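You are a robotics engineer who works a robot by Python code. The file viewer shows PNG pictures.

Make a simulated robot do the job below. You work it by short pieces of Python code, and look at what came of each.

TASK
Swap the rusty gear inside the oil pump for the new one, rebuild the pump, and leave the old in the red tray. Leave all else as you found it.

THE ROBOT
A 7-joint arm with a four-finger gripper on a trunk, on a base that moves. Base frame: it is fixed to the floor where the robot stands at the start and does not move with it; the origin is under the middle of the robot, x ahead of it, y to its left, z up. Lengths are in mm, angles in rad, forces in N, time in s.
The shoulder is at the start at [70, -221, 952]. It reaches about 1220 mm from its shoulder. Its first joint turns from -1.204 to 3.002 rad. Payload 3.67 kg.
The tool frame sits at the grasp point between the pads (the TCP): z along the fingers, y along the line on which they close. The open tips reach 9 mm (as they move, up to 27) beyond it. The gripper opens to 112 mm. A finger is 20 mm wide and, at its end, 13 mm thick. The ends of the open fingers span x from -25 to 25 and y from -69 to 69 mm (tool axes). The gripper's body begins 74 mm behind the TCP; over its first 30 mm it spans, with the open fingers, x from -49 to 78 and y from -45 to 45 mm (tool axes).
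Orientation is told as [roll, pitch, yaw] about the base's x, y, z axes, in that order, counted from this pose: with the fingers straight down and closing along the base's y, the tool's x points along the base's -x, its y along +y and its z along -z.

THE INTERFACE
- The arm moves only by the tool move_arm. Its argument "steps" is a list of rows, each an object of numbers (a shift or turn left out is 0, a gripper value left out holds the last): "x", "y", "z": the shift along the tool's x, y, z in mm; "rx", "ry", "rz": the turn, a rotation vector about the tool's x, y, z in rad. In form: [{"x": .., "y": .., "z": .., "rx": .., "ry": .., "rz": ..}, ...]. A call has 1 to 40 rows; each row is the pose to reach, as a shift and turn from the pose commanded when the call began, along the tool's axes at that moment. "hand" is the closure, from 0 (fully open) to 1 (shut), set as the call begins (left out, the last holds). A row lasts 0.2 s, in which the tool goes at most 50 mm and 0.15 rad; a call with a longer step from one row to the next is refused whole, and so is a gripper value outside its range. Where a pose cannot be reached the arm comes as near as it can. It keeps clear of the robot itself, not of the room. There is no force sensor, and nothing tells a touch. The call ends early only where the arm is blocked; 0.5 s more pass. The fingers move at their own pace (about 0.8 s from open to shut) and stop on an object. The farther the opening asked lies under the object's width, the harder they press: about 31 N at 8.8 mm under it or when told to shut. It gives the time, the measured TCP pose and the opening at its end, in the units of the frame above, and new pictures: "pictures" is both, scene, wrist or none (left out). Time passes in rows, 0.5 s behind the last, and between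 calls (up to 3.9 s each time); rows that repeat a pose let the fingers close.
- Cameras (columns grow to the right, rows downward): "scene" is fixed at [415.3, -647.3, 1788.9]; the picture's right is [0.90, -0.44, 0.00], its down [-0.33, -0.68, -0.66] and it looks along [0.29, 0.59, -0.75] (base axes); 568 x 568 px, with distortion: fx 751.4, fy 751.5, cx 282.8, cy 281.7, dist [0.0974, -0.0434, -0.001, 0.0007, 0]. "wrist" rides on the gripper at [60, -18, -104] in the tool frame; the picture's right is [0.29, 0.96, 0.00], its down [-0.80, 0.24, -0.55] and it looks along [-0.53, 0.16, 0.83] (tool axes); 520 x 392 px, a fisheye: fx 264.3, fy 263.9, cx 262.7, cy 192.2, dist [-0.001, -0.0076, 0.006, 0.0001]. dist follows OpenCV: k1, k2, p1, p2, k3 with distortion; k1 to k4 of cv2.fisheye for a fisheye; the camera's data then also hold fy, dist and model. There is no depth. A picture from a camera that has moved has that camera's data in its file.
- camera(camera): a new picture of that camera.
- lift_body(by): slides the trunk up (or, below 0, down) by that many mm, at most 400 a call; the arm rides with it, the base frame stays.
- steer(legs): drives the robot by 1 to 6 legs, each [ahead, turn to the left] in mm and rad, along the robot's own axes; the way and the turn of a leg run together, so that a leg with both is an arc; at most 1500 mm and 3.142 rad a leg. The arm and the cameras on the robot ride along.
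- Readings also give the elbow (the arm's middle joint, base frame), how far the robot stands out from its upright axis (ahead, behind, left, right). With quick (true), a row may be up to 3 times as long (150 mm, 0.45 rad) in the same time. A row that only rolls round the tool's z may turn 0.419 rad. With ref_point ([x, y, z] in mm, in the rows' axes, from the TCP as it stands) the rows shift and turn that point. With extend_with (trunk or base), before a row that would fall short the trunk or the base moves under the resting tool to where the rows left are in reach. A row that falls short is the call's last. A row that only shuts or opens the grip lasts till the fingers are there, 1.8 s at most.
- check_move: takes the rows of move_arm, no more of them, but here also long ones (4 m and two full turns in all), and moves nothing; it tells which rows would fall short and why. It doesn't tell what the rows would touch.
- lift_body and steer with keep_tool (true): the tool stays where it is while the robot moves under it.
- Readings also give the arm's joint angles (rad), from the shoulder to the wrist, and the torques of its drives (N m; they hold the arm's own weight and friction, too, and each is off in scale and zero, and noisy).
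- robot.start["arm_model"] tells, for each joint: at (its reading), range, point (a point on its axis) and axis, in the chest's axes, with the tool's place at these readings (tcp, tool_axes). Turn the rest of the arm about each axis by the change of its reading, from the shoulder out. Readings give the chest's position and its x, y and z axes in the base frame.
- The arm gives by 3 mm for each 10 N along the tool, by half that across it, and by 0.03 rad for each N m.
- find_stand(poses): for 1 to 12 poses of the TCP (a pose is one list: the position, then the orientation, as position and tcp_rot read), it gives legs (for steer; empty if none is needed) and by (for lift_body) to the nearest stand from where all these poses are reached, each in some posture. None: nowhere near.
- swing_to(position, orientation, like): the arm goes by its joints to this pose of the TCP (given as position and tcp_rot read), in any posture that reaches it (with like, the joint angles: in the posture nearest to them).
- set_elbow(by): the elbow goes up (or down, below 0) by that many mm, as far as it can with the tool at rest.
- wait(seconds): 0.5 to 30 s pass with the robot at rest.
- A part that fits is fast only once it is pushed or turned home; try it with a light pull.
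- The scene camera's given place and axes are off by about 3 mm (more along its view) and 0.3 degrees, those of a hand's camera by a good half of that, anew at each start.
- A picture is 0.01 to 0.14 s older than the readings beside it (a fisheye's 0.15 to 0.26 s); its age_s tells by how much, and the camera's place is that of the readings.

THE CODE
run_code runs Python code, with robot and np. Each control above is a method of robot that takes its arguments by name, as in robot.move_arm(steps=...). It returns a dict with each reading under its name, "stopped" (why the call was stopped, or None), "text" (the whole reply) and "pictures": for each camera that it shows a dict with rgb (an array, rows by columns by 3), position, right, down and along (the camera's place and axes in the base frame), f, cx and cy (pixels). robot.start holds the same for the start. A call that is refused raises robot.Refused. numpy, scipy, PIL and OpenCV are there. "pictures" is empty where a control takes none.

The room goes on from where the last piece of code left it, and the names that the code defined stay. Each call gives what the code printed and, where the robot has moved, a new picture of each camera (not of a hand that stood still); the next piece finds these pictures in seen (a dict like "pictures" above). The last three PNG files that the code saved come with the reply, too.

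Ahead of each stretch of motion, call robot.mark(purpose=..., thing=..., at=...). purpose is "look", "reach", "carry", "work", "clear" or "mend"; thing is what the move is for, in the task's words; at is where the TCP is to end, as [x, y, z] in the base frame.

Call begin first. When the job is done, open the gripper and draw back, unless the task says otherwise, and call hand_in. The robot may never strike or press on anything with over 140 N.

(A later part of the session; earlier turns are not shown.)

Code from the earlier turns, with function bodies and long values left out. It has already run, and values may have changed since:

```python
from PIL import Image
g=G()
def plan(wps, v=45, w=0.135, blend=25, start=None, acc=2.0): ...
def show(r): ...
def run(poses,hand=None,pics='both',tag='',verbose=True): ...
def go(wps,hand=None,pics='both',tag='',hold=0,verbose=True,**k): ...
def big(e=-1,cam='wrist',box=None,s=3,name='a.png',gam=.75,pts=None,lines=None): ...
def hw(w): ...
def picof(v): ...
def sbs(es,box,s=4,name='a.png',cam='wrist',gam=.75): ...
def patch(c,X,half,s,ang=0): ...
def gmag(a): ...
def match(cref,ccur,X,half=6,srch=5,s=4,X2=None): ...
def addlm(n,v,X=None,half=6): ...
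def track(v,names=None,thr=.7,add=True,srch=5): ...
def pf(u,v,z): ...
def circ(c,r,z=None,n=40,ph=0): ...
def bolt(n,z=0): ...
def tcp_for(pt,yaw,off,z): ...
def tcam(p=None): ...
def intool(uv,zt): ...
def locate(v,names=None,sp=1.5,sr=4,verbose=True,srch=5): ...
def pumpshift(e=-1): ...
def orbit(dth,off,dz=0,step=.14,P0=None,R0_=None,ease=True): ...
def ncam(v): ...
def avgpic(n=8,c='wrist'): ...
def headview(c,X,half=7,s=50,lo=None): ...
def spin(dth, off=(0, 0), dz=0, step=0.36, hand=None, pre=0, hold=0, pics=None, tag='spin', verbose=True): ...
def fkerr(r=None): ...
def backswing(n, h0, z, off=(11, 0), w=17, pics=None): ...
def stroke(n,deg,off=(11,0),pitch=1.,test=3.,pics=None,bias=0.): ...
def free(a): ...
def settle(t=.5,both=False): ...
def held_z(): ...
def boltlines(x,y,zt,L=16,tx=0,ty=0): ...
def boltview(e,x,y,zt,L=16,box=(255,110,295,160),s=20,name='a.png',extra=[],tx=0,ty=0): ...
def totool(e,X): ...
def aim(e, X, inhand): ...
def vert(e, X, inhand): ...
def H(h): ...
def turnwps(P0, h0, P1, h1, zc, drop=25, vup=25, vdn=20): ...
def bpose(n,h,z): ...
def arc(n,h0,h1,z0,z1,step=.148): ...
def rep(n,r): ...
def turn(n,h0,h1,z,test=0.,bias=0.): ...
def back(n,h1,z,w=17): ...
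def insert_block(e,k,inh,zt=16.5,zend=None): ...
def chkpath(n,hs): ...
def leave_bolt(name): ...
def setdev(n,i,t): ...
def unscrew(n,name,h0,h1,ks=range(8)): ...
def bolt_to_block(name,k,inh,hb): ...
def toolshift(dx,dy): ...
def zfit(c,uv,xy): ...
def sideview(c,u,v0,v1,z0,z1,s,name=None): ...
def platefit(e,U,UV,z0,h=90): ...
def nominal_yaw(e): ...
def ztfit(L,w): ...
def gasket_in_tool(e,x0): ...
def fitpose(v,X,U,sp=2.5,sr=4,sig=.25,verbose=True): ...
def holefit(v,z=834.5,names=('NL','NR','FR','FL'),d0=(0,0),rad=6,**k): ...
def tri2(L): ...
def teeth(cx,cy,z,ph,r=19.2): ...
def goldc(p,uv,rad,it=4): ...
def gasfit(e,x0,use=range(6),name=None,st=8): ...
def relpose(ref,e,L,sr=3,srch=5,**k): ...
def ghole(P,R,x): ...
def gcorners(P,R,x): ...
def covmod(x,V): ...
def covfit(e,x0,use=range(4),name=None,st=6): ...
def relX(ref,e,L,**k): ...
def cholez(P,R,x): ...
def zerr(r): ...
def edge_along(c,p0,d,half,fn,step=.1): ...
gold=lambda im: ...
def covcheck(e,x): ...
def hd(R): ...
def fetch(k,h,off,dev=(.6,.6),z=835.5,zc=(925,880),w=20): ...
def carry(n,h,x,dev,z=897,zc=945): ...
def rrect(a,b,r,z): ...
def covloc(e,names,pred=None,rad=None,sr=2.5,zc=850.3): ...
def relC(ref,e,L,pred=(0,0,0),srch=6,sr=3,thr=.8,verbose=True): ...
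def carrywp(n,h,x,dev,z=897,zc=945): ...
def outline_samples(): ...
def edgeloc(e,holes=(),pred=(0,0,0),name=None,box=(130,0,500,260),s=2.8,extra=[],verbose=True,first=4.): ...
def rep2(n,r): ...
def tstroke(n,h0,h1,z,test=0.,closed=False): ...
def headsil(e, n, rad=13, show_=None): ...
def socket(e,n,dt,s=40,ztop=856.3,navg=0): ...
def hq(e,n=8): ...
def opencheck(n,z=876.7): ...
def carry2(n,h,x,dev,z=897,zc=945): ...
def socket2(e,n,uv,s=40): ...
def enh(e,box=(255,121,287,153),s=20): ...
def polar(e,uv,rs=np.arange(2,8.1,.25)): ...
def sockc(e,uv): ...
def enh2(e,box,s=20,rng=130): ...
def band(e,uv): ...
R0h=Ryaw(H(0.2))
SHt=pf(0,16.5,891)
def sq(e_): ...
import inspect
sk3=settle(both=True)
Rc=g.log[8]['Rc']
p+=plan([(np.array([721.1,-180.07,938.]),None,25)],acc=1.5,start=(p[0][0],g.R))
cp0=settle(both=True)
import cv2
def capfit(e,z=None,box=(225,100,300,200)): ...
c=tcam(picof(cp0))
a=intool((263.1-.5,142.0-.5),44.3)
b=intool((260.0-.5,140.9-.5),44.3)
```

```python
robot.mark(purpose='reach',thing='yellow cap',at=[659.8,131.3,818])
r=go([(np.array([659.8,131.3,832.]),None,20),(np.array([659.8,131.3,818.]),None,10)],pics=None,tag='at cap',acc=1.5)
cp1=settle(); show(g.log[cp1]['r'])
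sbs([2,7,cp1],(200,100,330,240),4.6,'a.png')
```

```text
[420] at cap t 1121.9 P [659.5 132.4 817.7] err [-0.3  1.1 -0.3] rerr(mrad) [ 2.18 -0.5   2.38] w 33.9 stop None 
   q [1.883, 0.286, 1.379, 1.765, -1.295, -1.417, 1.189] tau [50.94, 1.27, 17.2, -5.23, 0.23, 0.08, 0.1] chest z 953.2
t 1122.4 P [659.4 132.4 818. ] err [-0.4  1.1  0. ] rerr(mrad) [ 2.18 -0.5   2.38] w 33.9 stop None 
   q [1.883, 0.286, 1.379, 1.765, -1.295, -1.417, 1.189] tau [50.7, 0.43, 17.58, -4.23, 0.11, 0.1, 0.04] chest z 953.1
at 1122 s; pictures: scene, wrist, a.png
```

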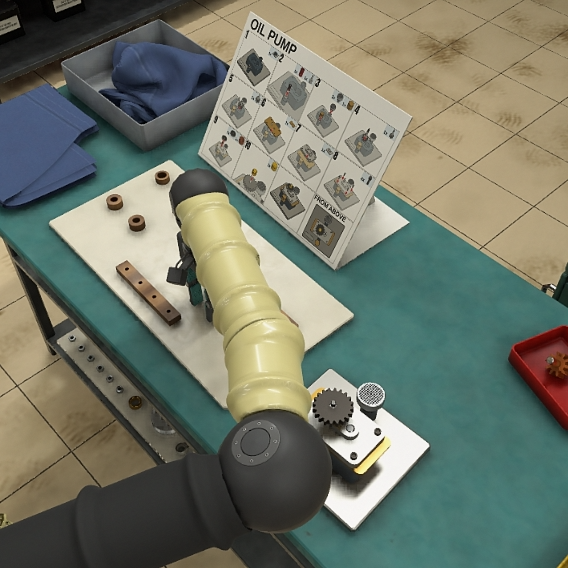

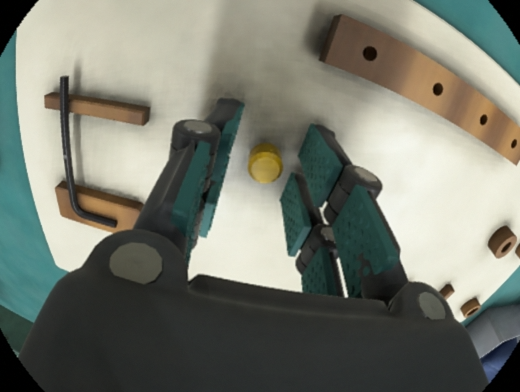

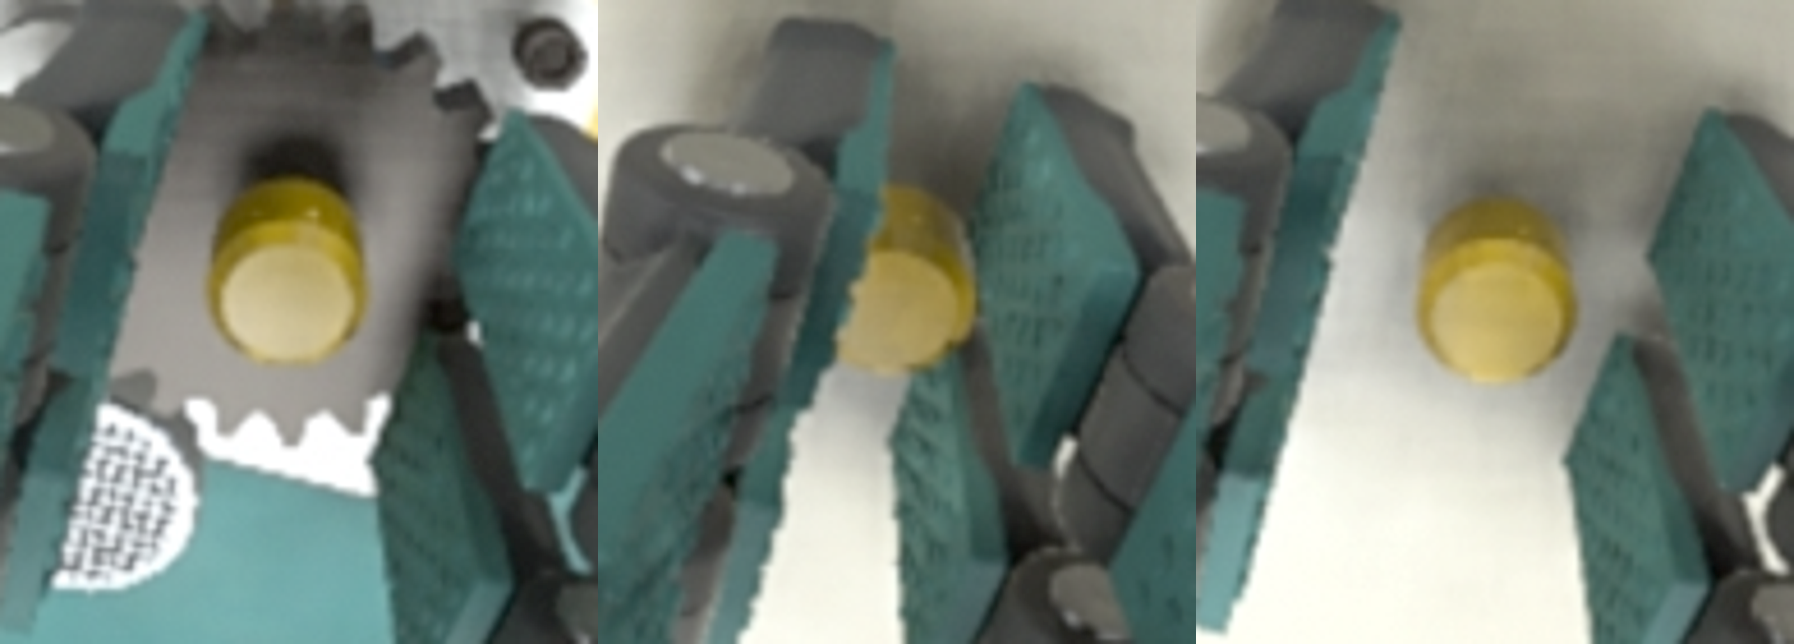

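```python
r=run([(np.array([660.9,131.3,818.]),g.R)]*3,1.0,None,'cap gripped')
cp2=settle(); show(g.log[cp2]['r'])
sbs([3,7,cp2],(200,100,330,240),4.6,'a.png')
```

```text
[422] cap gripped t 1123.1 P [659.4 131.2 819.4] err [-1.5 -0.1  1.4] rerr(mrad) [ 2.18 -0.5   2.38] w 14.5 stop None 
   q [1.885, 0.288, 1.379, 1.765, -1.293, -1.417, 1.189] tau [50.65, 0.56, 17.09, -5.49, 0.19, 0.07, 0.17] chest z 953.1
t 1123.6 P [659.4 131.2 819.4] err [-1.5 -0.1  1.4] rerr(mrad) [ 2.18 -0.5   2.38] w 14.5 stop None 
   q [1.883, 0.288, 1.379, 1.765, -1.293, -1.417, 1.189] tau [50.01, 0.07, 18.25, -4.9, 0.2, 0.1, 0.2] chest z 953.1
at 1124 s; pictures: scene, wrist, a.png
```

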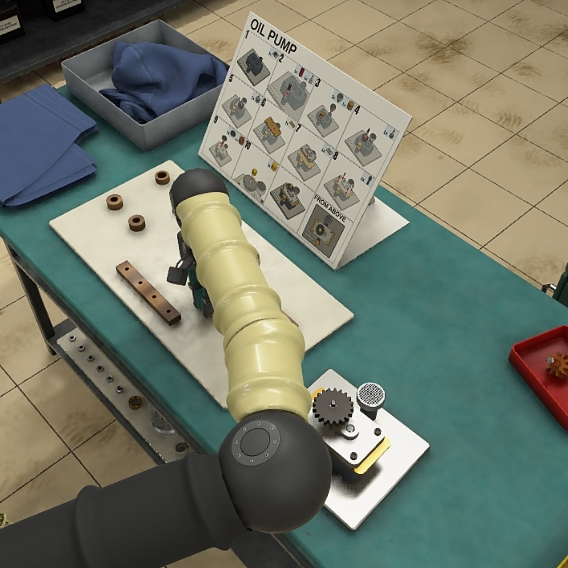

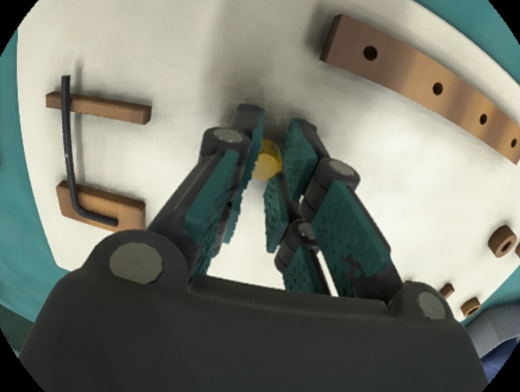

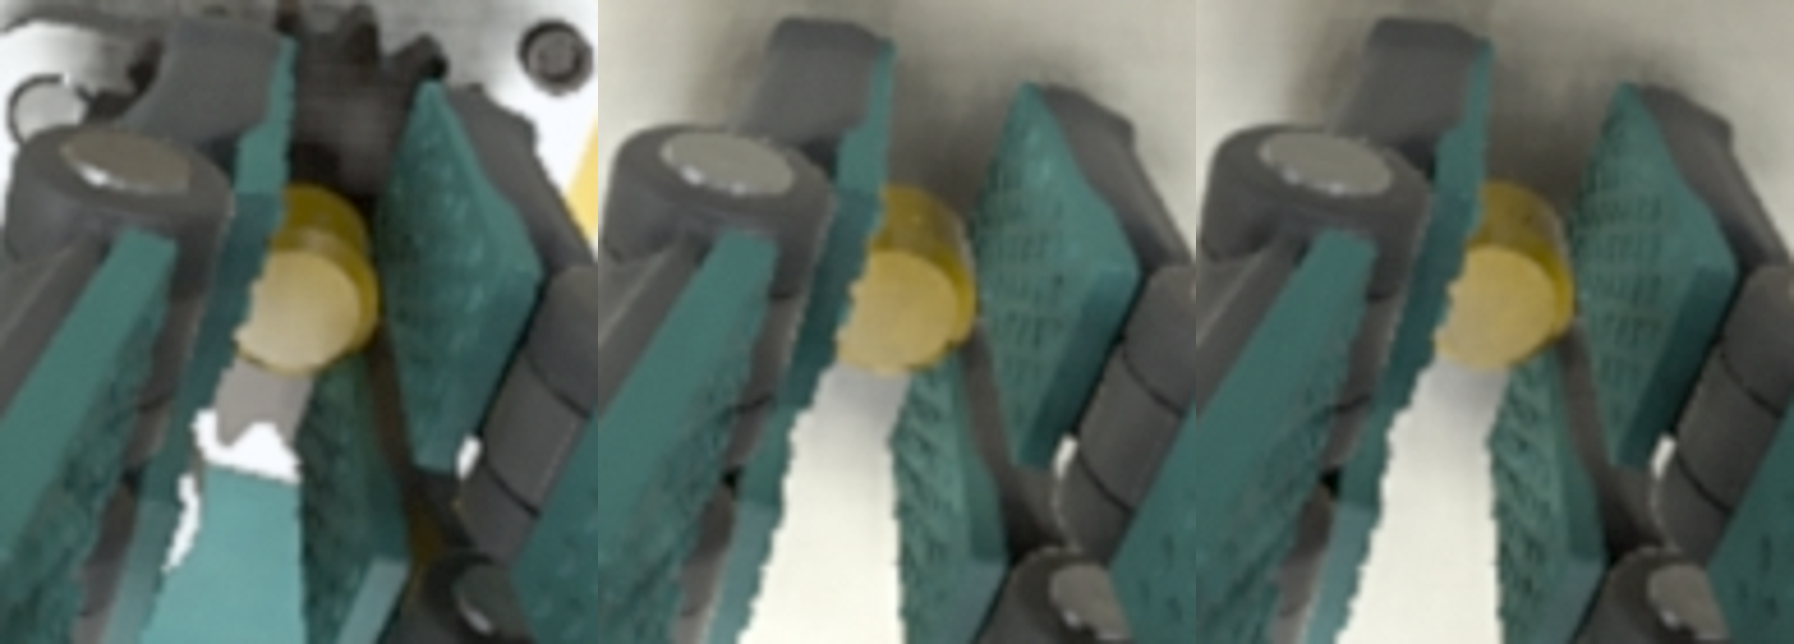

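```python
robot.mark(purpose='carry',thing='yellow cap',at=[721.1,-180.1,909])
r=go([(np.array([661.,131.3,860.]),None,30),(np.array([672.,80.,925.]),None),(np.array([721.1,-180.1,948.]),R0h),(np.array([721.1,-180.1,923.]),R0h,15)],pics=None,tag='cap over stub',blend=22)
cp3=settle(both=True); show(g.log[cp3]['r'])
hq(cp3,6)
edgeloc(cp3,pred=(-1.9,4.6,0),name='c.png')
print(totool(cp3,SHt), totool(cp3,pf(0,17.1,891)))
sbs([3,4,cp3],(200,80,330,240),4.6,'a.png')
```

```text
[424] cap over stub t 1126.5 P [ 720.4 -178.5  924.5] err [-0.7  1.6  1.5] rerr(mrad) [-0.47 -4.45 -2.67] w 14.5 stop None 
   q [1.988, 0.782, 1.403, 1.799, -1.258, -1.63, 0.646] tau [46.15, -7.3, 17.09, -4.64, 0.1, 0.28, 0.08] chest z 952.0
t 1127.0 P [ 720.9 -180.4  923.7] err [-0.2 -0.3  0.7] rerr(mrad) [ 0.7  -1.87 -2.67] w 14.5 stop None 
   q [1.969, 0.785, 1.422, 1.801, -1.269, -1.639, 0.649] tau [46.45, -8.48, 17.1, -5.73, 0.02, 0.13, 0.1] chest z 954.6
edgeloc 425 d [-1.09  5.32  0.34  0.08 -0.15 -0.22] n 36 edge rms px 0.14 holes []
[ 0.91 -1.1  32.35] [ 0.91 -0.5  32.34]
at 1127 s; pictures: scene, wrist, c.png, a.png
```

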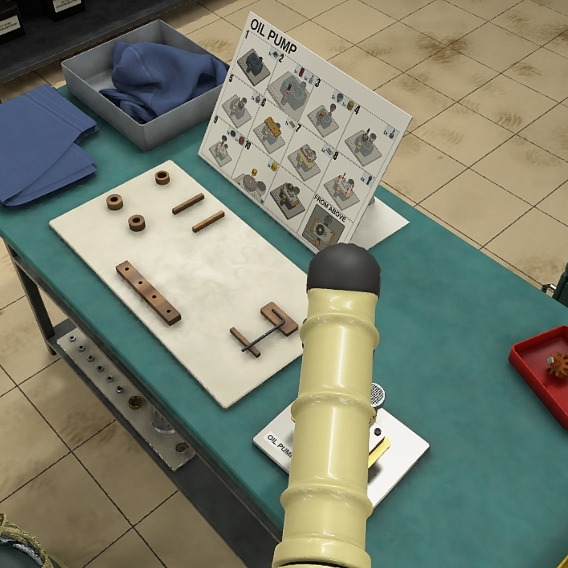

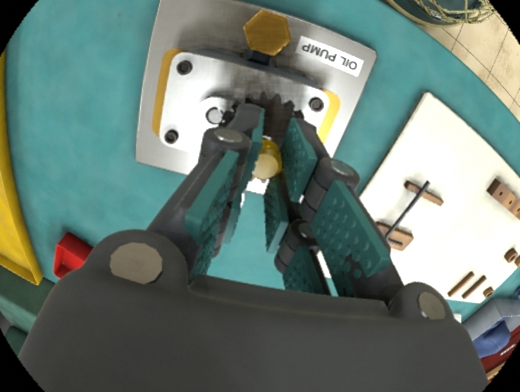

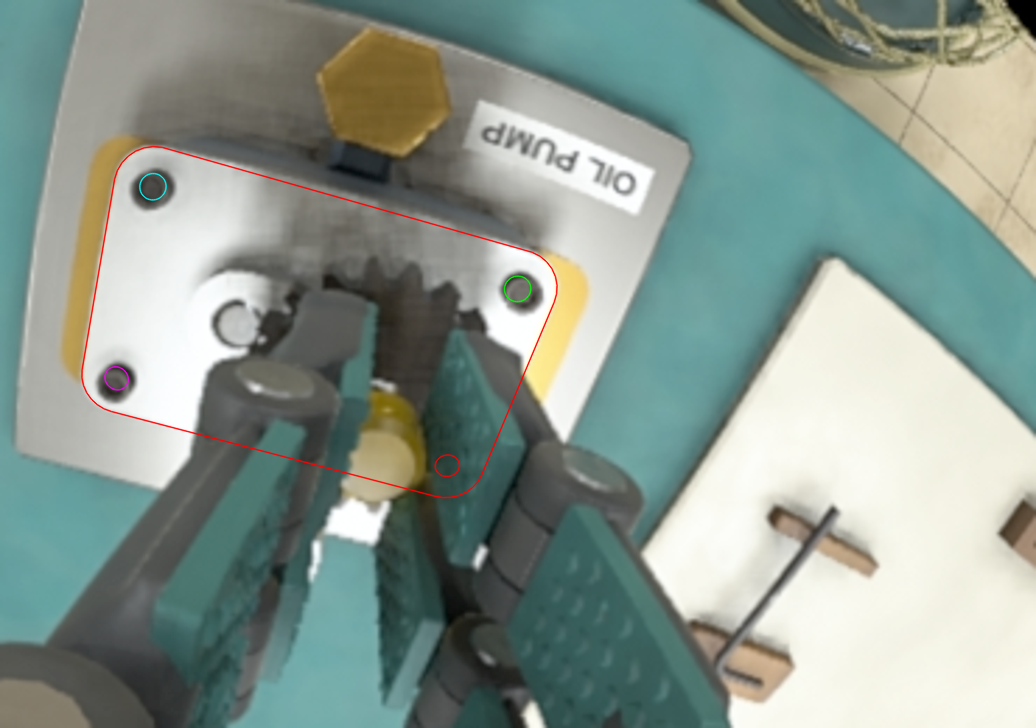

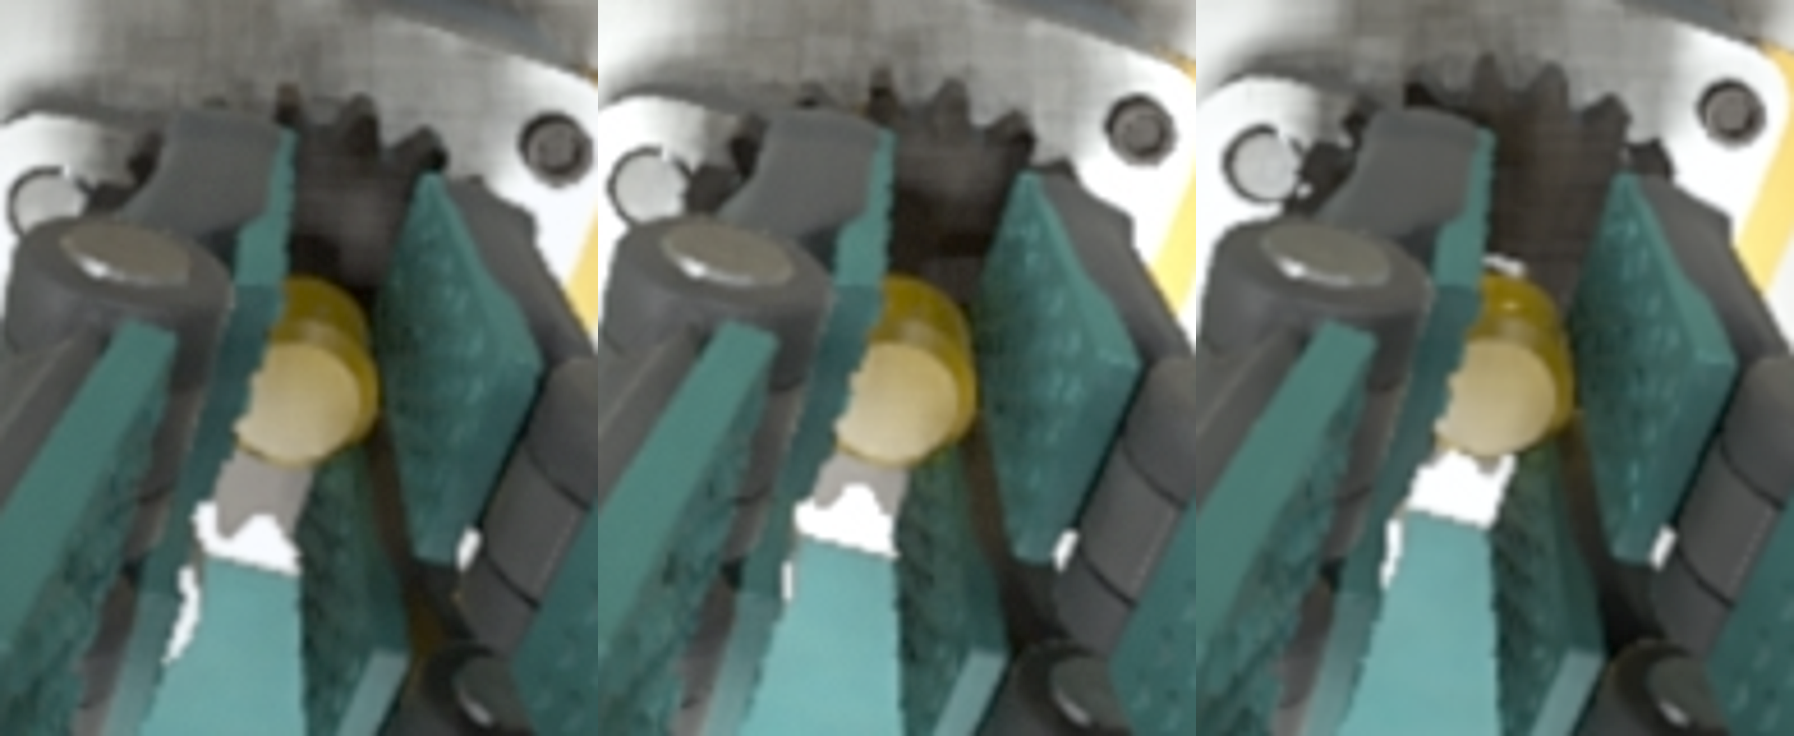

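```python
S=pf(0,17.1,891)
for e,pr in ((2,(0,0,0)),(3,(0,0,0)),(4,(1,0,0)),(11,(0,0,0))):
    try:
        edgeloc(e,pred=pr,first=4.0); print(e,totool(e,S))
    except Exception as ex: print(e,ex)
print(sk3,totool(sk3,S), 'stub seen', intool((225+(1188-800)/10-.5,120+502/10-.5),totool(sk3,S)[2]))
print(11,'stub seen', intool((225+393/10-.5,120+502/10-.5),totool(11,S)[2]))
print('cap top in 2',intool((200+287/4.6-.5,100+302/4.6-.5),totool(2,S)[2]-5))
print('cap top in 3',intool((200+300/4.6-.5,80+402/4.6-.5),totool(3,S)[2]-5))
for z in (12.5,13,13.5,14): print('cap top now',intool((200+(1496-1196)/4.6-.5,80+396/4.6-.5),z))
```

```text
edgeloc 2 d [-0.25  0.23  1.08  0.02  0.04 -0.51] n 30 edge rms px 0.15 holes []
2 [-0.45  0.11 18.08]
edgeloc 3 d [ 0.18  0.2  -1.18  0.1  -0.04 -0.47] n 35 edge rms px 0.13 holes []
3 [-0.04  0.29 15.82]
edgeloc 4 d [ 0.6   1.23 -1.46  0.11  0.   -0.3 ] n 36 edge rms px 0.14 holes []
4 [ 0.7  -0.52 21.54]
edgeloc 11 d [ 0.19  1.05 -0.16 -0.06  0.02  0.73] n 24 edge rms px 0.18 holes []
11 [ 0.46 -0.15  6.84]
416 [ 0.77 -0.56  6.55] stub seen [ 0.29 -0.33  6.55]
11 stub seen [ 0.2  -0.05  6.84]
cap top in 2 [-0.83 -0.7  13.08]
cap top in 3 [-0.22  0.57 10.82]
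cap top now [-0.36  0.63 12.5 ]
cap top now [-0.61  0.72 13.  ]
cap top now [-0.86  0.8  13.5 ]
cap top now [-1.11  0.88 14.  ]
at 1127 s; pictures: none, as the robot has not moved
```

```python
d=g.R@np.array([1.1,-0.85,0]); print(d)
PX=g.P+d
robot.mark(purpose='work',thing='yellow cap',at=[float(PX[0]),float(PX[1]),908.])
r=go([(np.array([PX[0],PX[1],920.]),None,2.5),(np.array([PX[0],PX[1],914.]),None,2.5)],pics=None,tag='cap on stub',acc=1)
cp4=settle(); show(g.log[cp4]['r'])
hq(cp4,6)
edgeloc(cp4,pred=(-1.1,5.3,0))
print(totool(cp4,S))
sbs([4,cp3,cp4],(200,80,330,240),4.6,'a.png')
```

```text
[-0.73 -1.18  0.  ]
[426] cap on stub t 1128.4 P [ 719.4 -179.   913.9] err [-0.97  2.28 -0.1 ] rerr(mrad) [ 1.4  -3.75 -2.67] w 14.5 stop None 
   q [1.965, 0.789, 1.412, 1.812, -1.278, -1.625, 0.651] tau [45.61, -9.46, 17.7, -5.97, 0.17, -0.21, 0.11] chest z 954.3
t 1128.9 P [ 719.5 -179.   914. ] err [-0.87  2.28  0.  ] rerr(mrad) [ 0.7  -1.87 -2.67] w 14.5 stop None 
   q [1.965, 0.789, 1.412, 1.81, -1.276, -1.625, 0.651] tau [47.14, -9.21, 17.5, -5.38, 0.14, -0.02, 0.08] chest z 954.3
edgeloc 427 d [-0.96  5.75 -0.41  0.1  -0.16 -0.  ] n 35 edge rms px 0.1 holes []
[ 0.09 -0.03 22.59]
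at 1129 s; pictures: scene, wrist, a.png
```

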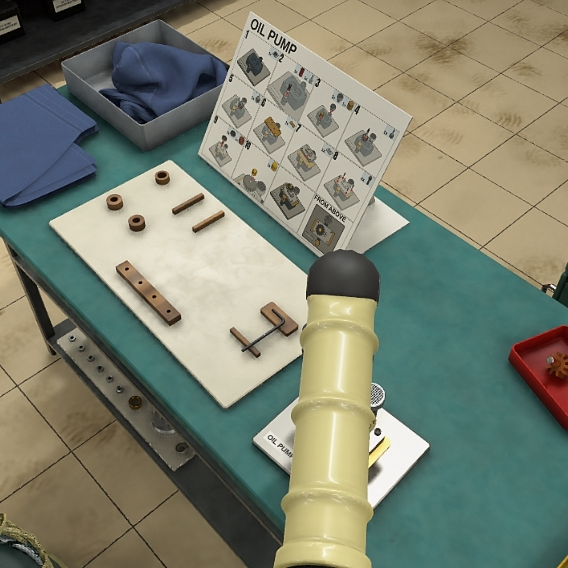

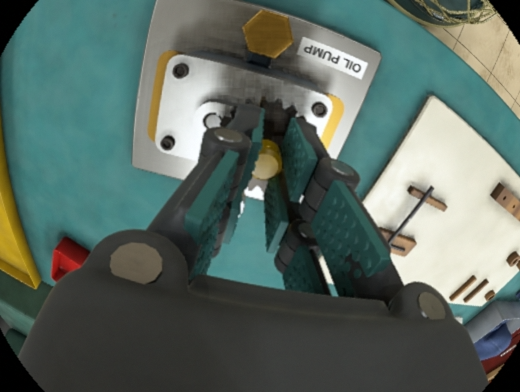

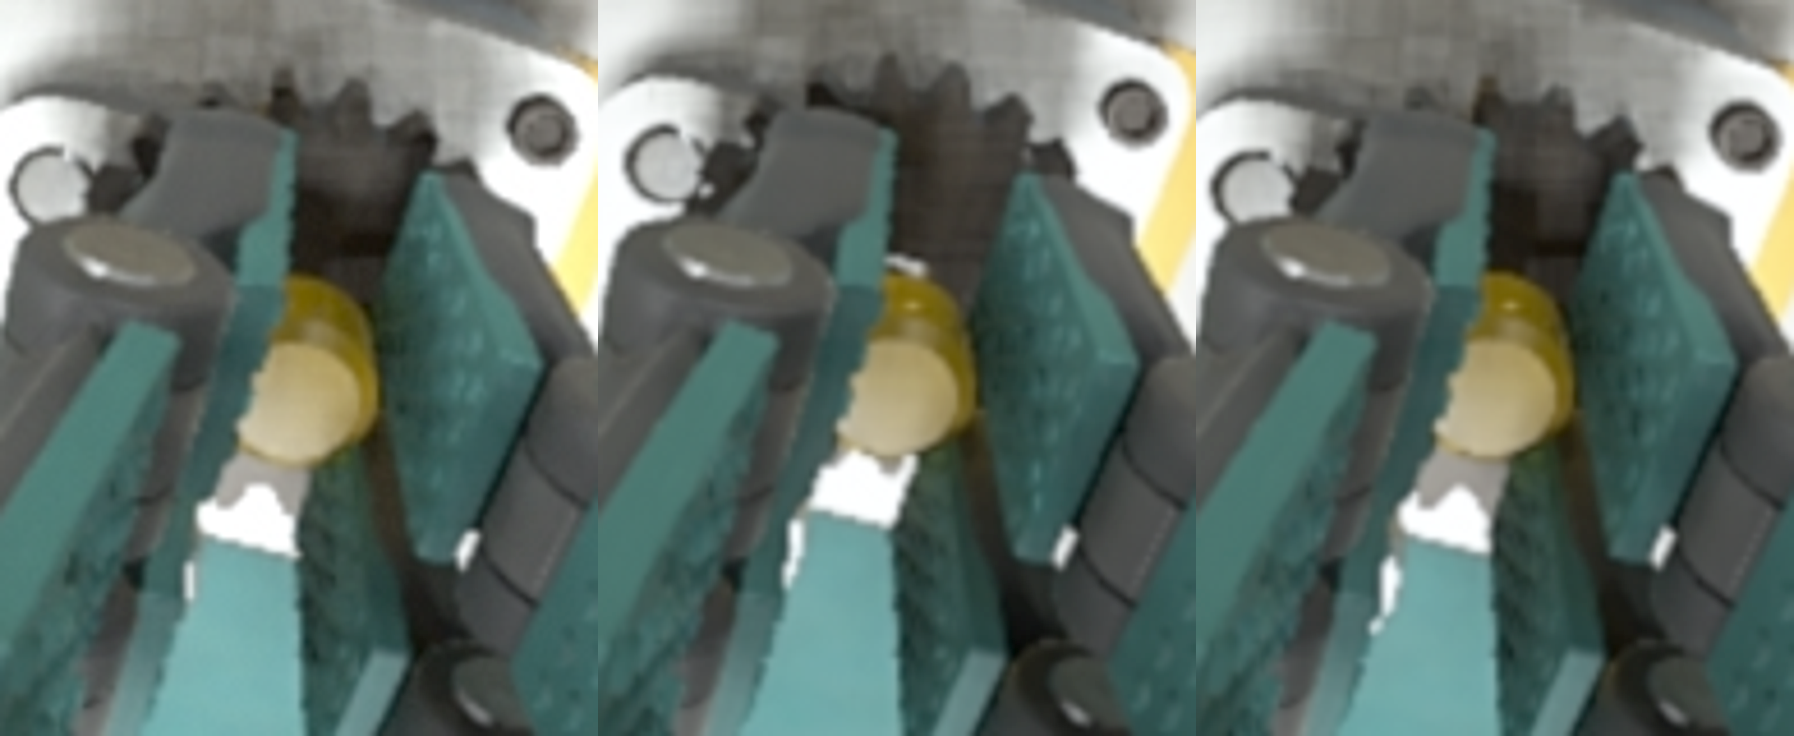

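```python
r=go([(np.array([PX[0],PX[1],902.5]),None,3)],pics=None,tag='press cap',acc=1)
cp5=settle(); show(g.log[cp5]['r'])
hq(cp5,6)
edgeloc(cp5,pred=(-1.0,5.7,5.5))
print(totool(cp5,S))
sbs([3,cp4,cp5],(200,80,330,240),4.6,'a.png')
```

```text
[428] press cap t 1130.0 P [ 720.5 -179.4  909.1] err [0.13 1.88 6.6 ] rerr(mrad) [-0.36 -7.61 -2.68] w 14.5 stop None 
   q [1.962, 0.792, 1.403, 1.817, -1.283, -1.613, 0.653] tau [36.6, -8.97, 12.28, -3.72, 0.23, 0.12, 0.15] chest z 954.5
t 1130.5 P [ 720.5 -179.4  909.1] err [0.13 1.88 6.6 ] rerr(mrad) [ 1.51 -6.91 -2.67] w 14.5 stop None 
   q [1.962, 0.792, 1.403, 1.815, -1.283, -1.611, 0.651] tau [37.43, -8.93, 12.18, -3.05, 0.18, -0.05, 0.04] chest z 953.0
edgeloc 429 d [-0.73  5.8   5.09  0.01 -0.42 -0.58] n 35 edge rms px 0.15 holes []
[ 0.34 -0.01 16.59]
at 1131 s; pictures: scene, wrist, a.png
```

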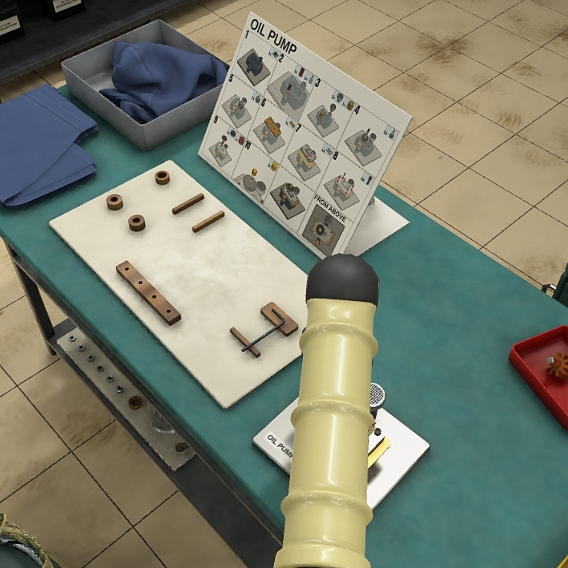

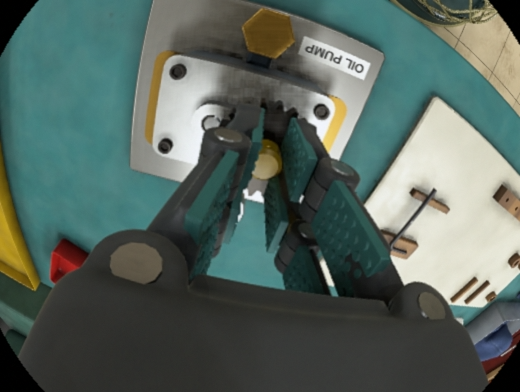

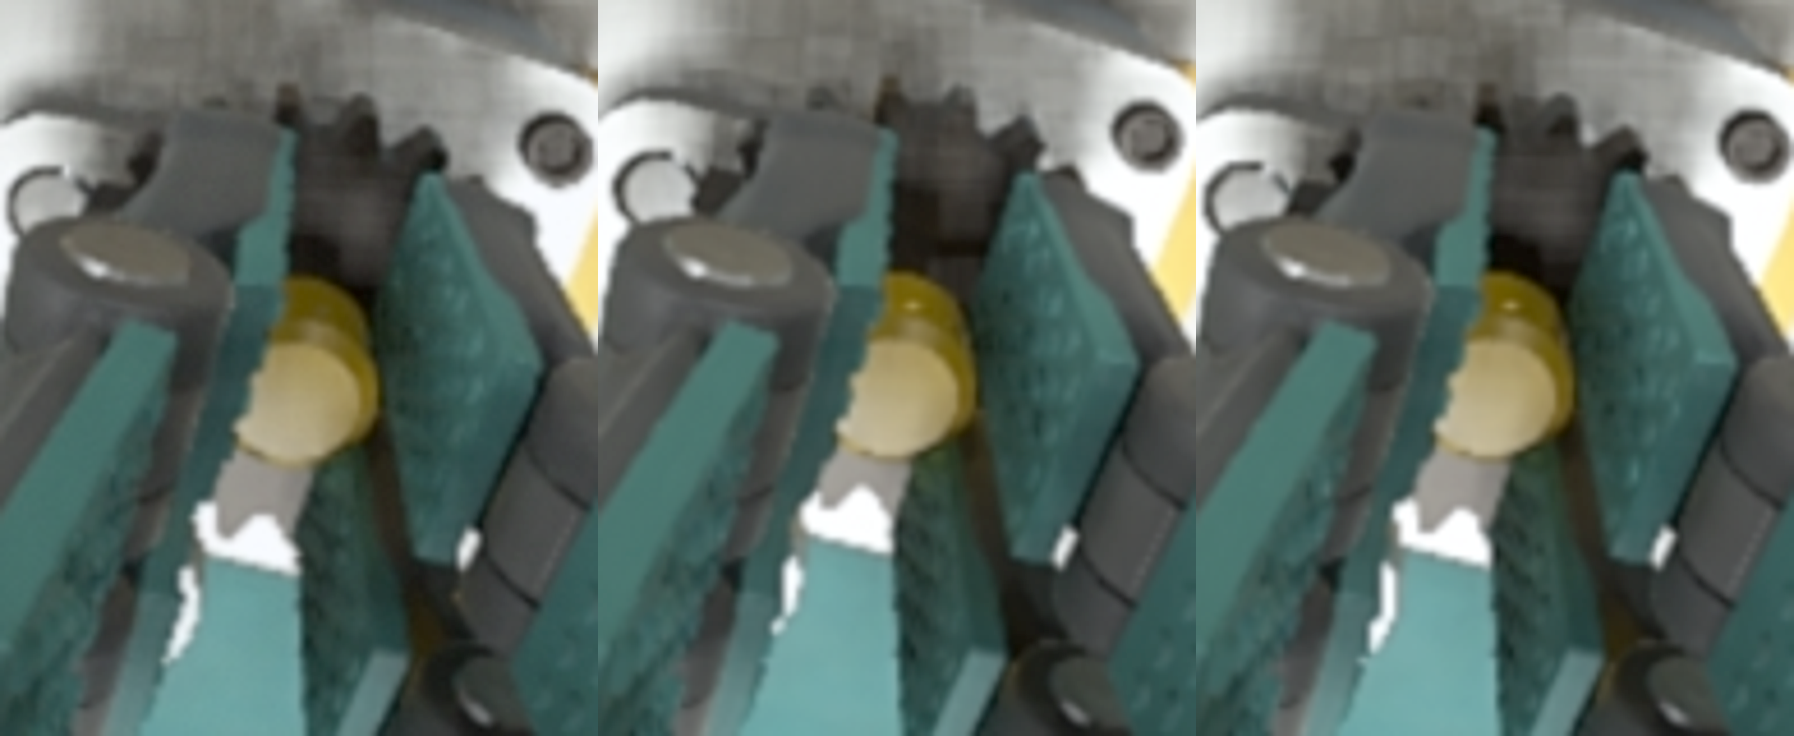

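```python
r=go([(np.array([PX[0],PX[1],908.5]),None,4),(np.array([PX[0],PX[1],911.4]),None,1.5)],pics=None,tag='cap light pull',acc=1)
cp6=settle(); show(g.log[cp6]['r'])
hq(cp6,6)
edgeloc(cp6,pred=(-1.0,5.7,-2))
print(totool(cp6,S))
sbs([cp5,cp6,cp4],(200,80,330,240),4.6,'a.png')
```

```text
[430] cap light pull t 1131.6 P [ 720.6 -179.6  909.5] err [ 0.23  1.68 -1.9 ] rerr(mrad) [ 1.64 -1.52 -3.66] w 14.5 stop None 
   q [1.967, 0.792, 1.4, 1.815, -1.278, -1.613, 0.651] tau [49.21, -7.77, 20.42, -5.79, 0.24, -0.25, 0.14] chest z 952.9
t 1132.1 P [ 720.6 -179.6  909.5] err [ 0.23  1.68 -1.9 ] rerr(mrad) [ 1.64 -1.52 -3.66] w 14.5 stop None 
   q [1.967, 0.792, 1.4, 1.815, -1.278, -1.613, 0.651] tau [50.97, -7.42, 21.28, -5.9, 0.27, -0.35, 0.12] chest z 953.1
edgeloc 431 d [-0.8   5.63 -3.44  0.21 -0.11 -0.4 ] n 35 edge rms px 0.16 holes []
[ 0.22  0.12 16.96]
at 1132 s; pictures: scene, wrist, a.png
```

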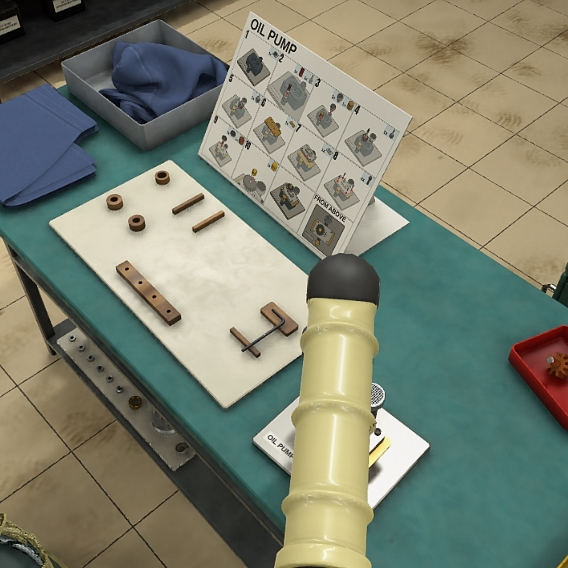

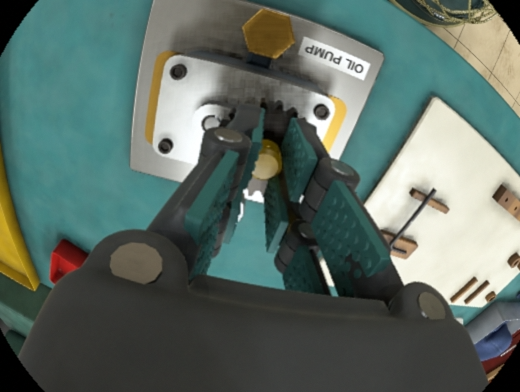

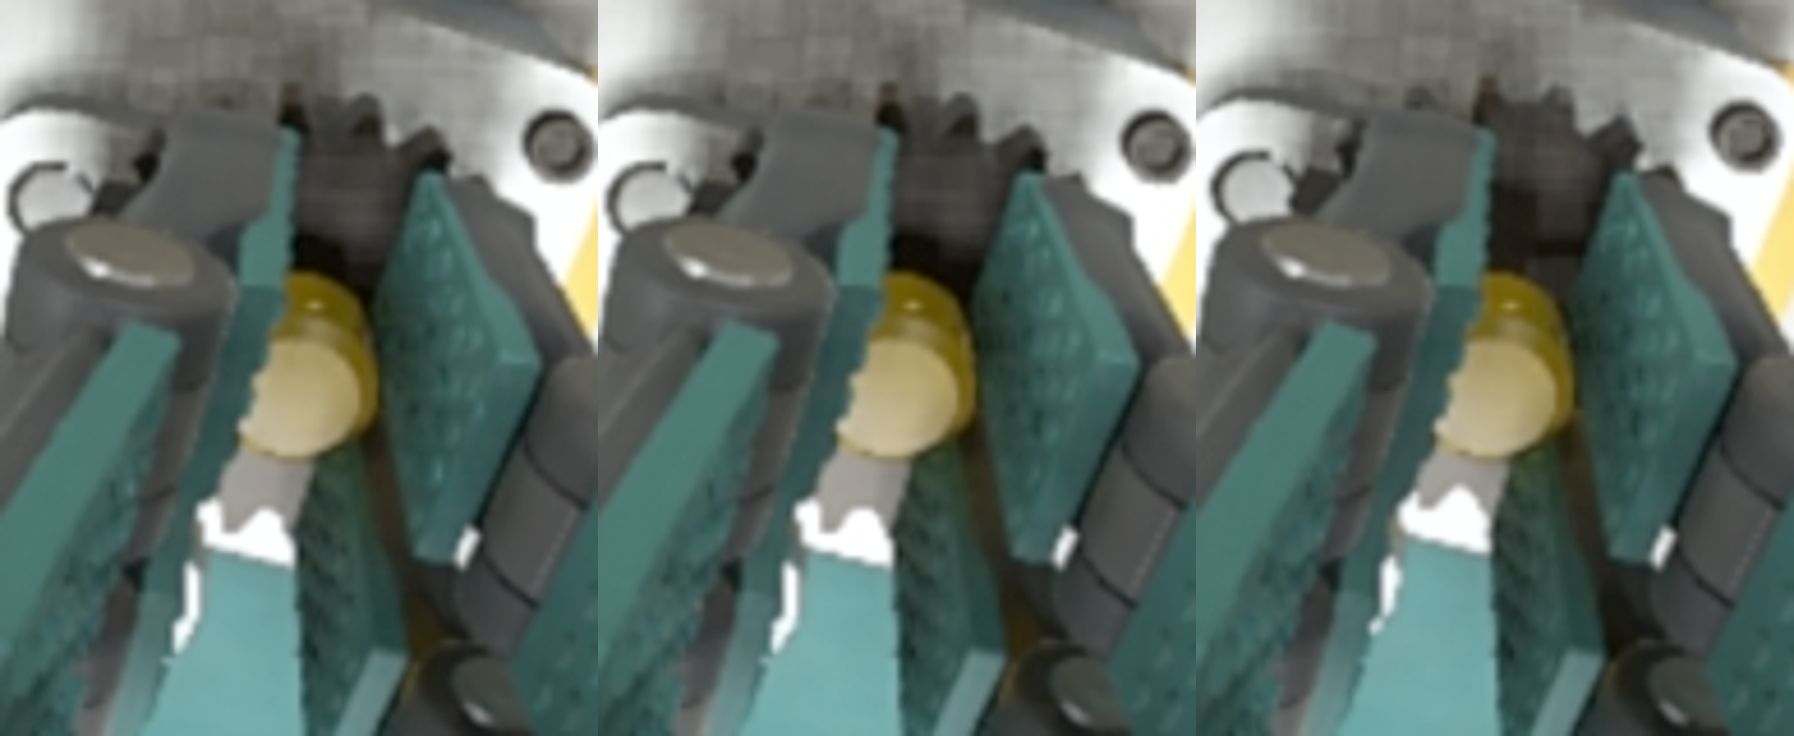

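```python
robot.mark(purpose='clear',thing='yellow cap',at=[690.,-160.,1000.])
r=run([(np.array([PX[0],PX[1],909.0]),g.R)],hw(60),None,'cap let go')
r=go([(np.array([PX[0],PX[1],950.]),None,25),(np.array([690.,-165.,1000.]),None,35)],hand=0.0,pics=None,tag='draw back',acc=1.5)
fin=settle(both=True); show(g.log[fin]['r'])
hq(fin,6)
big(fin,'wrist',(150,20,400,230),4,'a.png')
big(fin,'scene',(190,5,420,270),5,'b.png')
```

```text
[432] cap let go t 1133.2 P [ 721.  -180.5  910.7] err [0.63 0.78 1.7 ] rerr(mrad) [ 1.87  0.7  -2.67] w 60.2 stop None 
   q [1.96, 0.789, 1.412, 1.808, -1.279, -1.623, 0.648] tau [46.31, -8.1, 17.75, -4.57, 0.2, -0.01, 0.06] chest z 952.5
[433] draw back t 1134.8 P [ 688.2 -164.2  999.6] err [-1.8  0.8 -0.4] rerr(mrad) [ 1.87  0.7  -2.67] w 111.3 stop None 
   q [2.065, 0.766, 1.463, 1.805, -1.169, -1.716, 0.693] tau [44.43, -10.16, 16.37, -6.57, 0.3, -0.12, -0.05] chest z 952.6
t 1135.3 P [ 688.2 -164.3  999.6] err [-1.8  0.7 -0.4] rerr(mrad) [ 1.17  2.57 -2.67] w 111.3 stop None 
   q [2.063, 0.766, 1.463, 1.805, -1.169, -1.716, 0.691] tau [43.87, -9.98, 16.63, -6.49, 0.26, 0.11, 0.07] chest z 952.6
at 1135 s; pictures: scene, wrist, a.png, b.png
```

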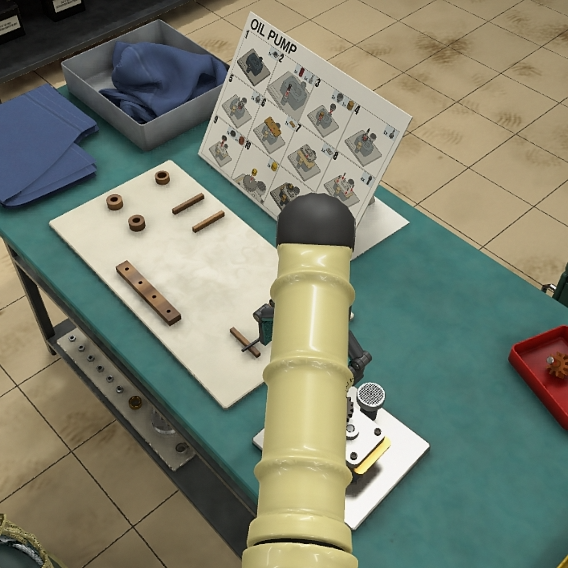

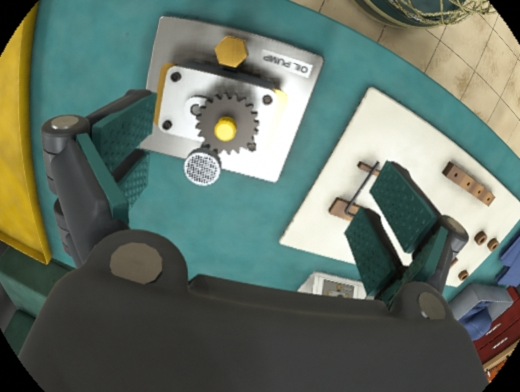

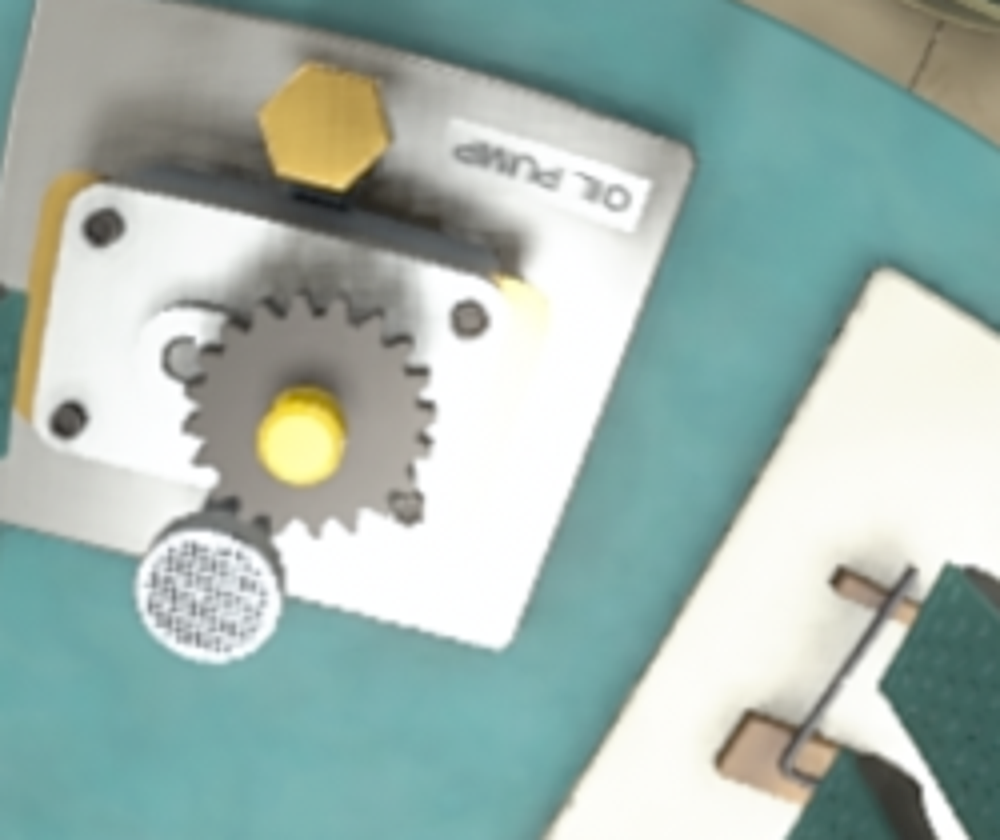

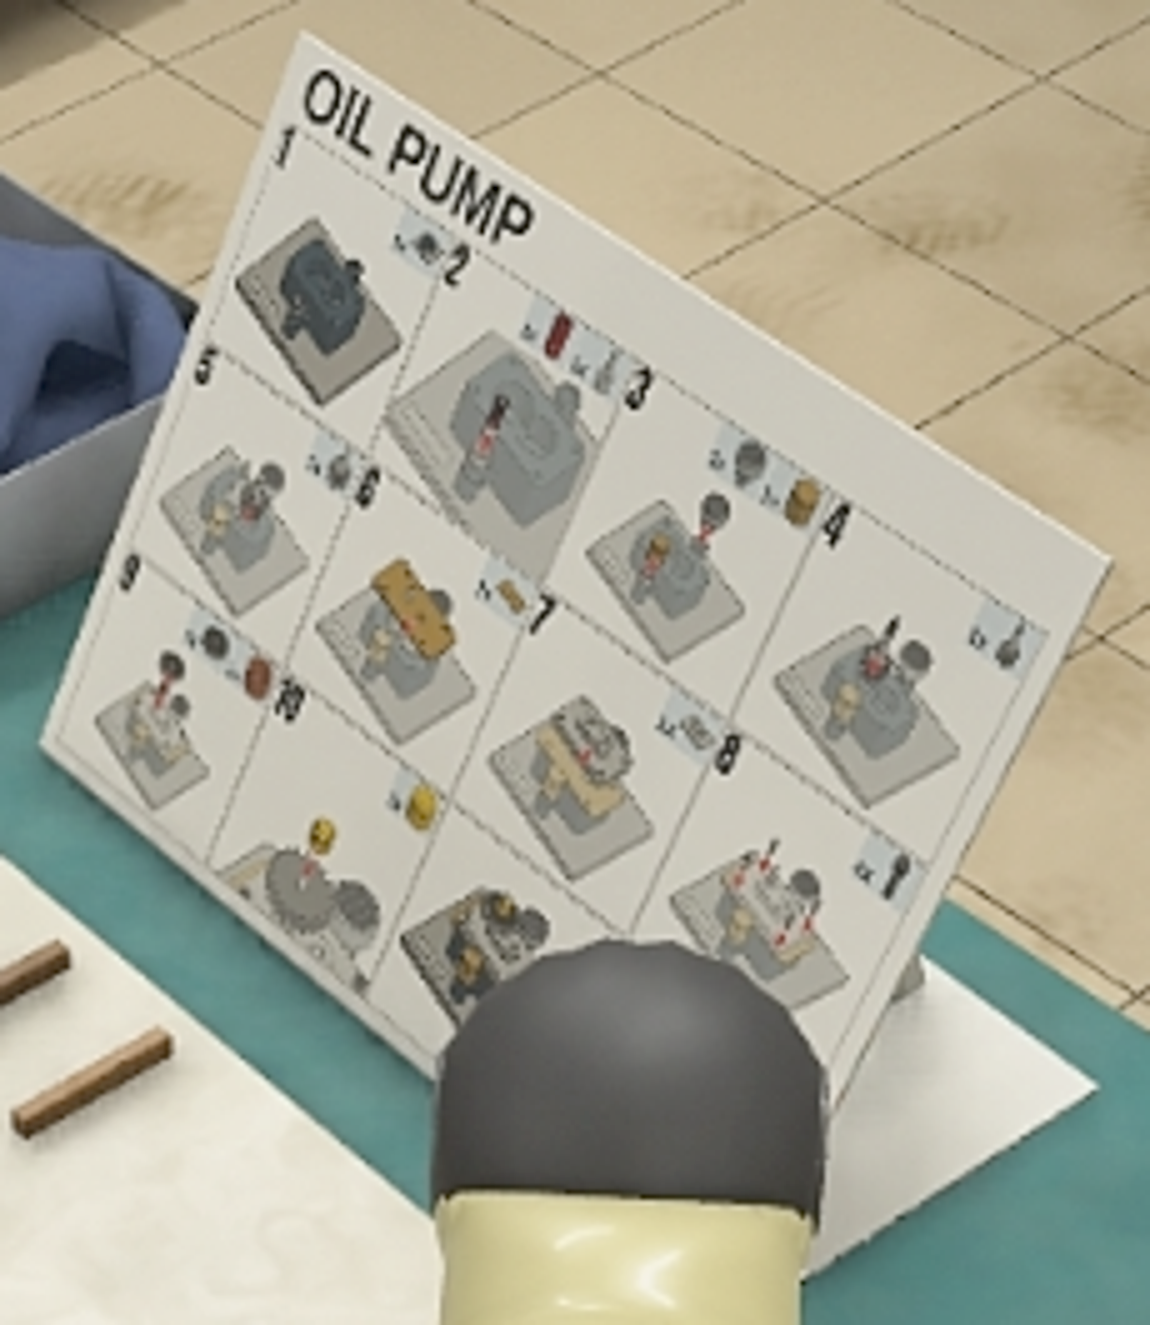

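```python
s0=robot.start['pictures']['scene']['rgb']
s1=seen['scene']['rgb']
s2=g.log[cp0]['pics']['scene']['rgb']
Image.fromarray(np.hstack([s0,s2,s1])).save('a.png')
d=np.abs(cv2.GaussianBlur(s0,(3,3),0).astype(int)-cv2.GaussianBlur(s1,(3,3),0).astype(int)).max(2)
d2=np.abs(cv2.GaussianBlur(s0,(3,3),0).astype(int)-cv2.GaussianBlur(s2,(3,3),0).astype(int)).max(2)
Image.fromarray(np.clip(np.hstack([d,d2,np.minimum(d,d2)])*4,0,255).astype(np.uint8)).save('b.png')
crop=lambda s:cv2.resize(s[310:440,478:568],None,fx=6,fy=6,interpolation=cv2.INTER_CUBIC)
Image.fromarray(np.hstack([crop(s0),crop(s1)])).save('c.png')
try: print(pumpshift(cp0))
except Exception as ex: print(ex)
```

```text
{'str': ([0.4, 5.7], 0.32), 'plNR': ([-0.3, -0.8], 0.92)}
at 1135 s; pictures: a.png, b.png, c.png
```

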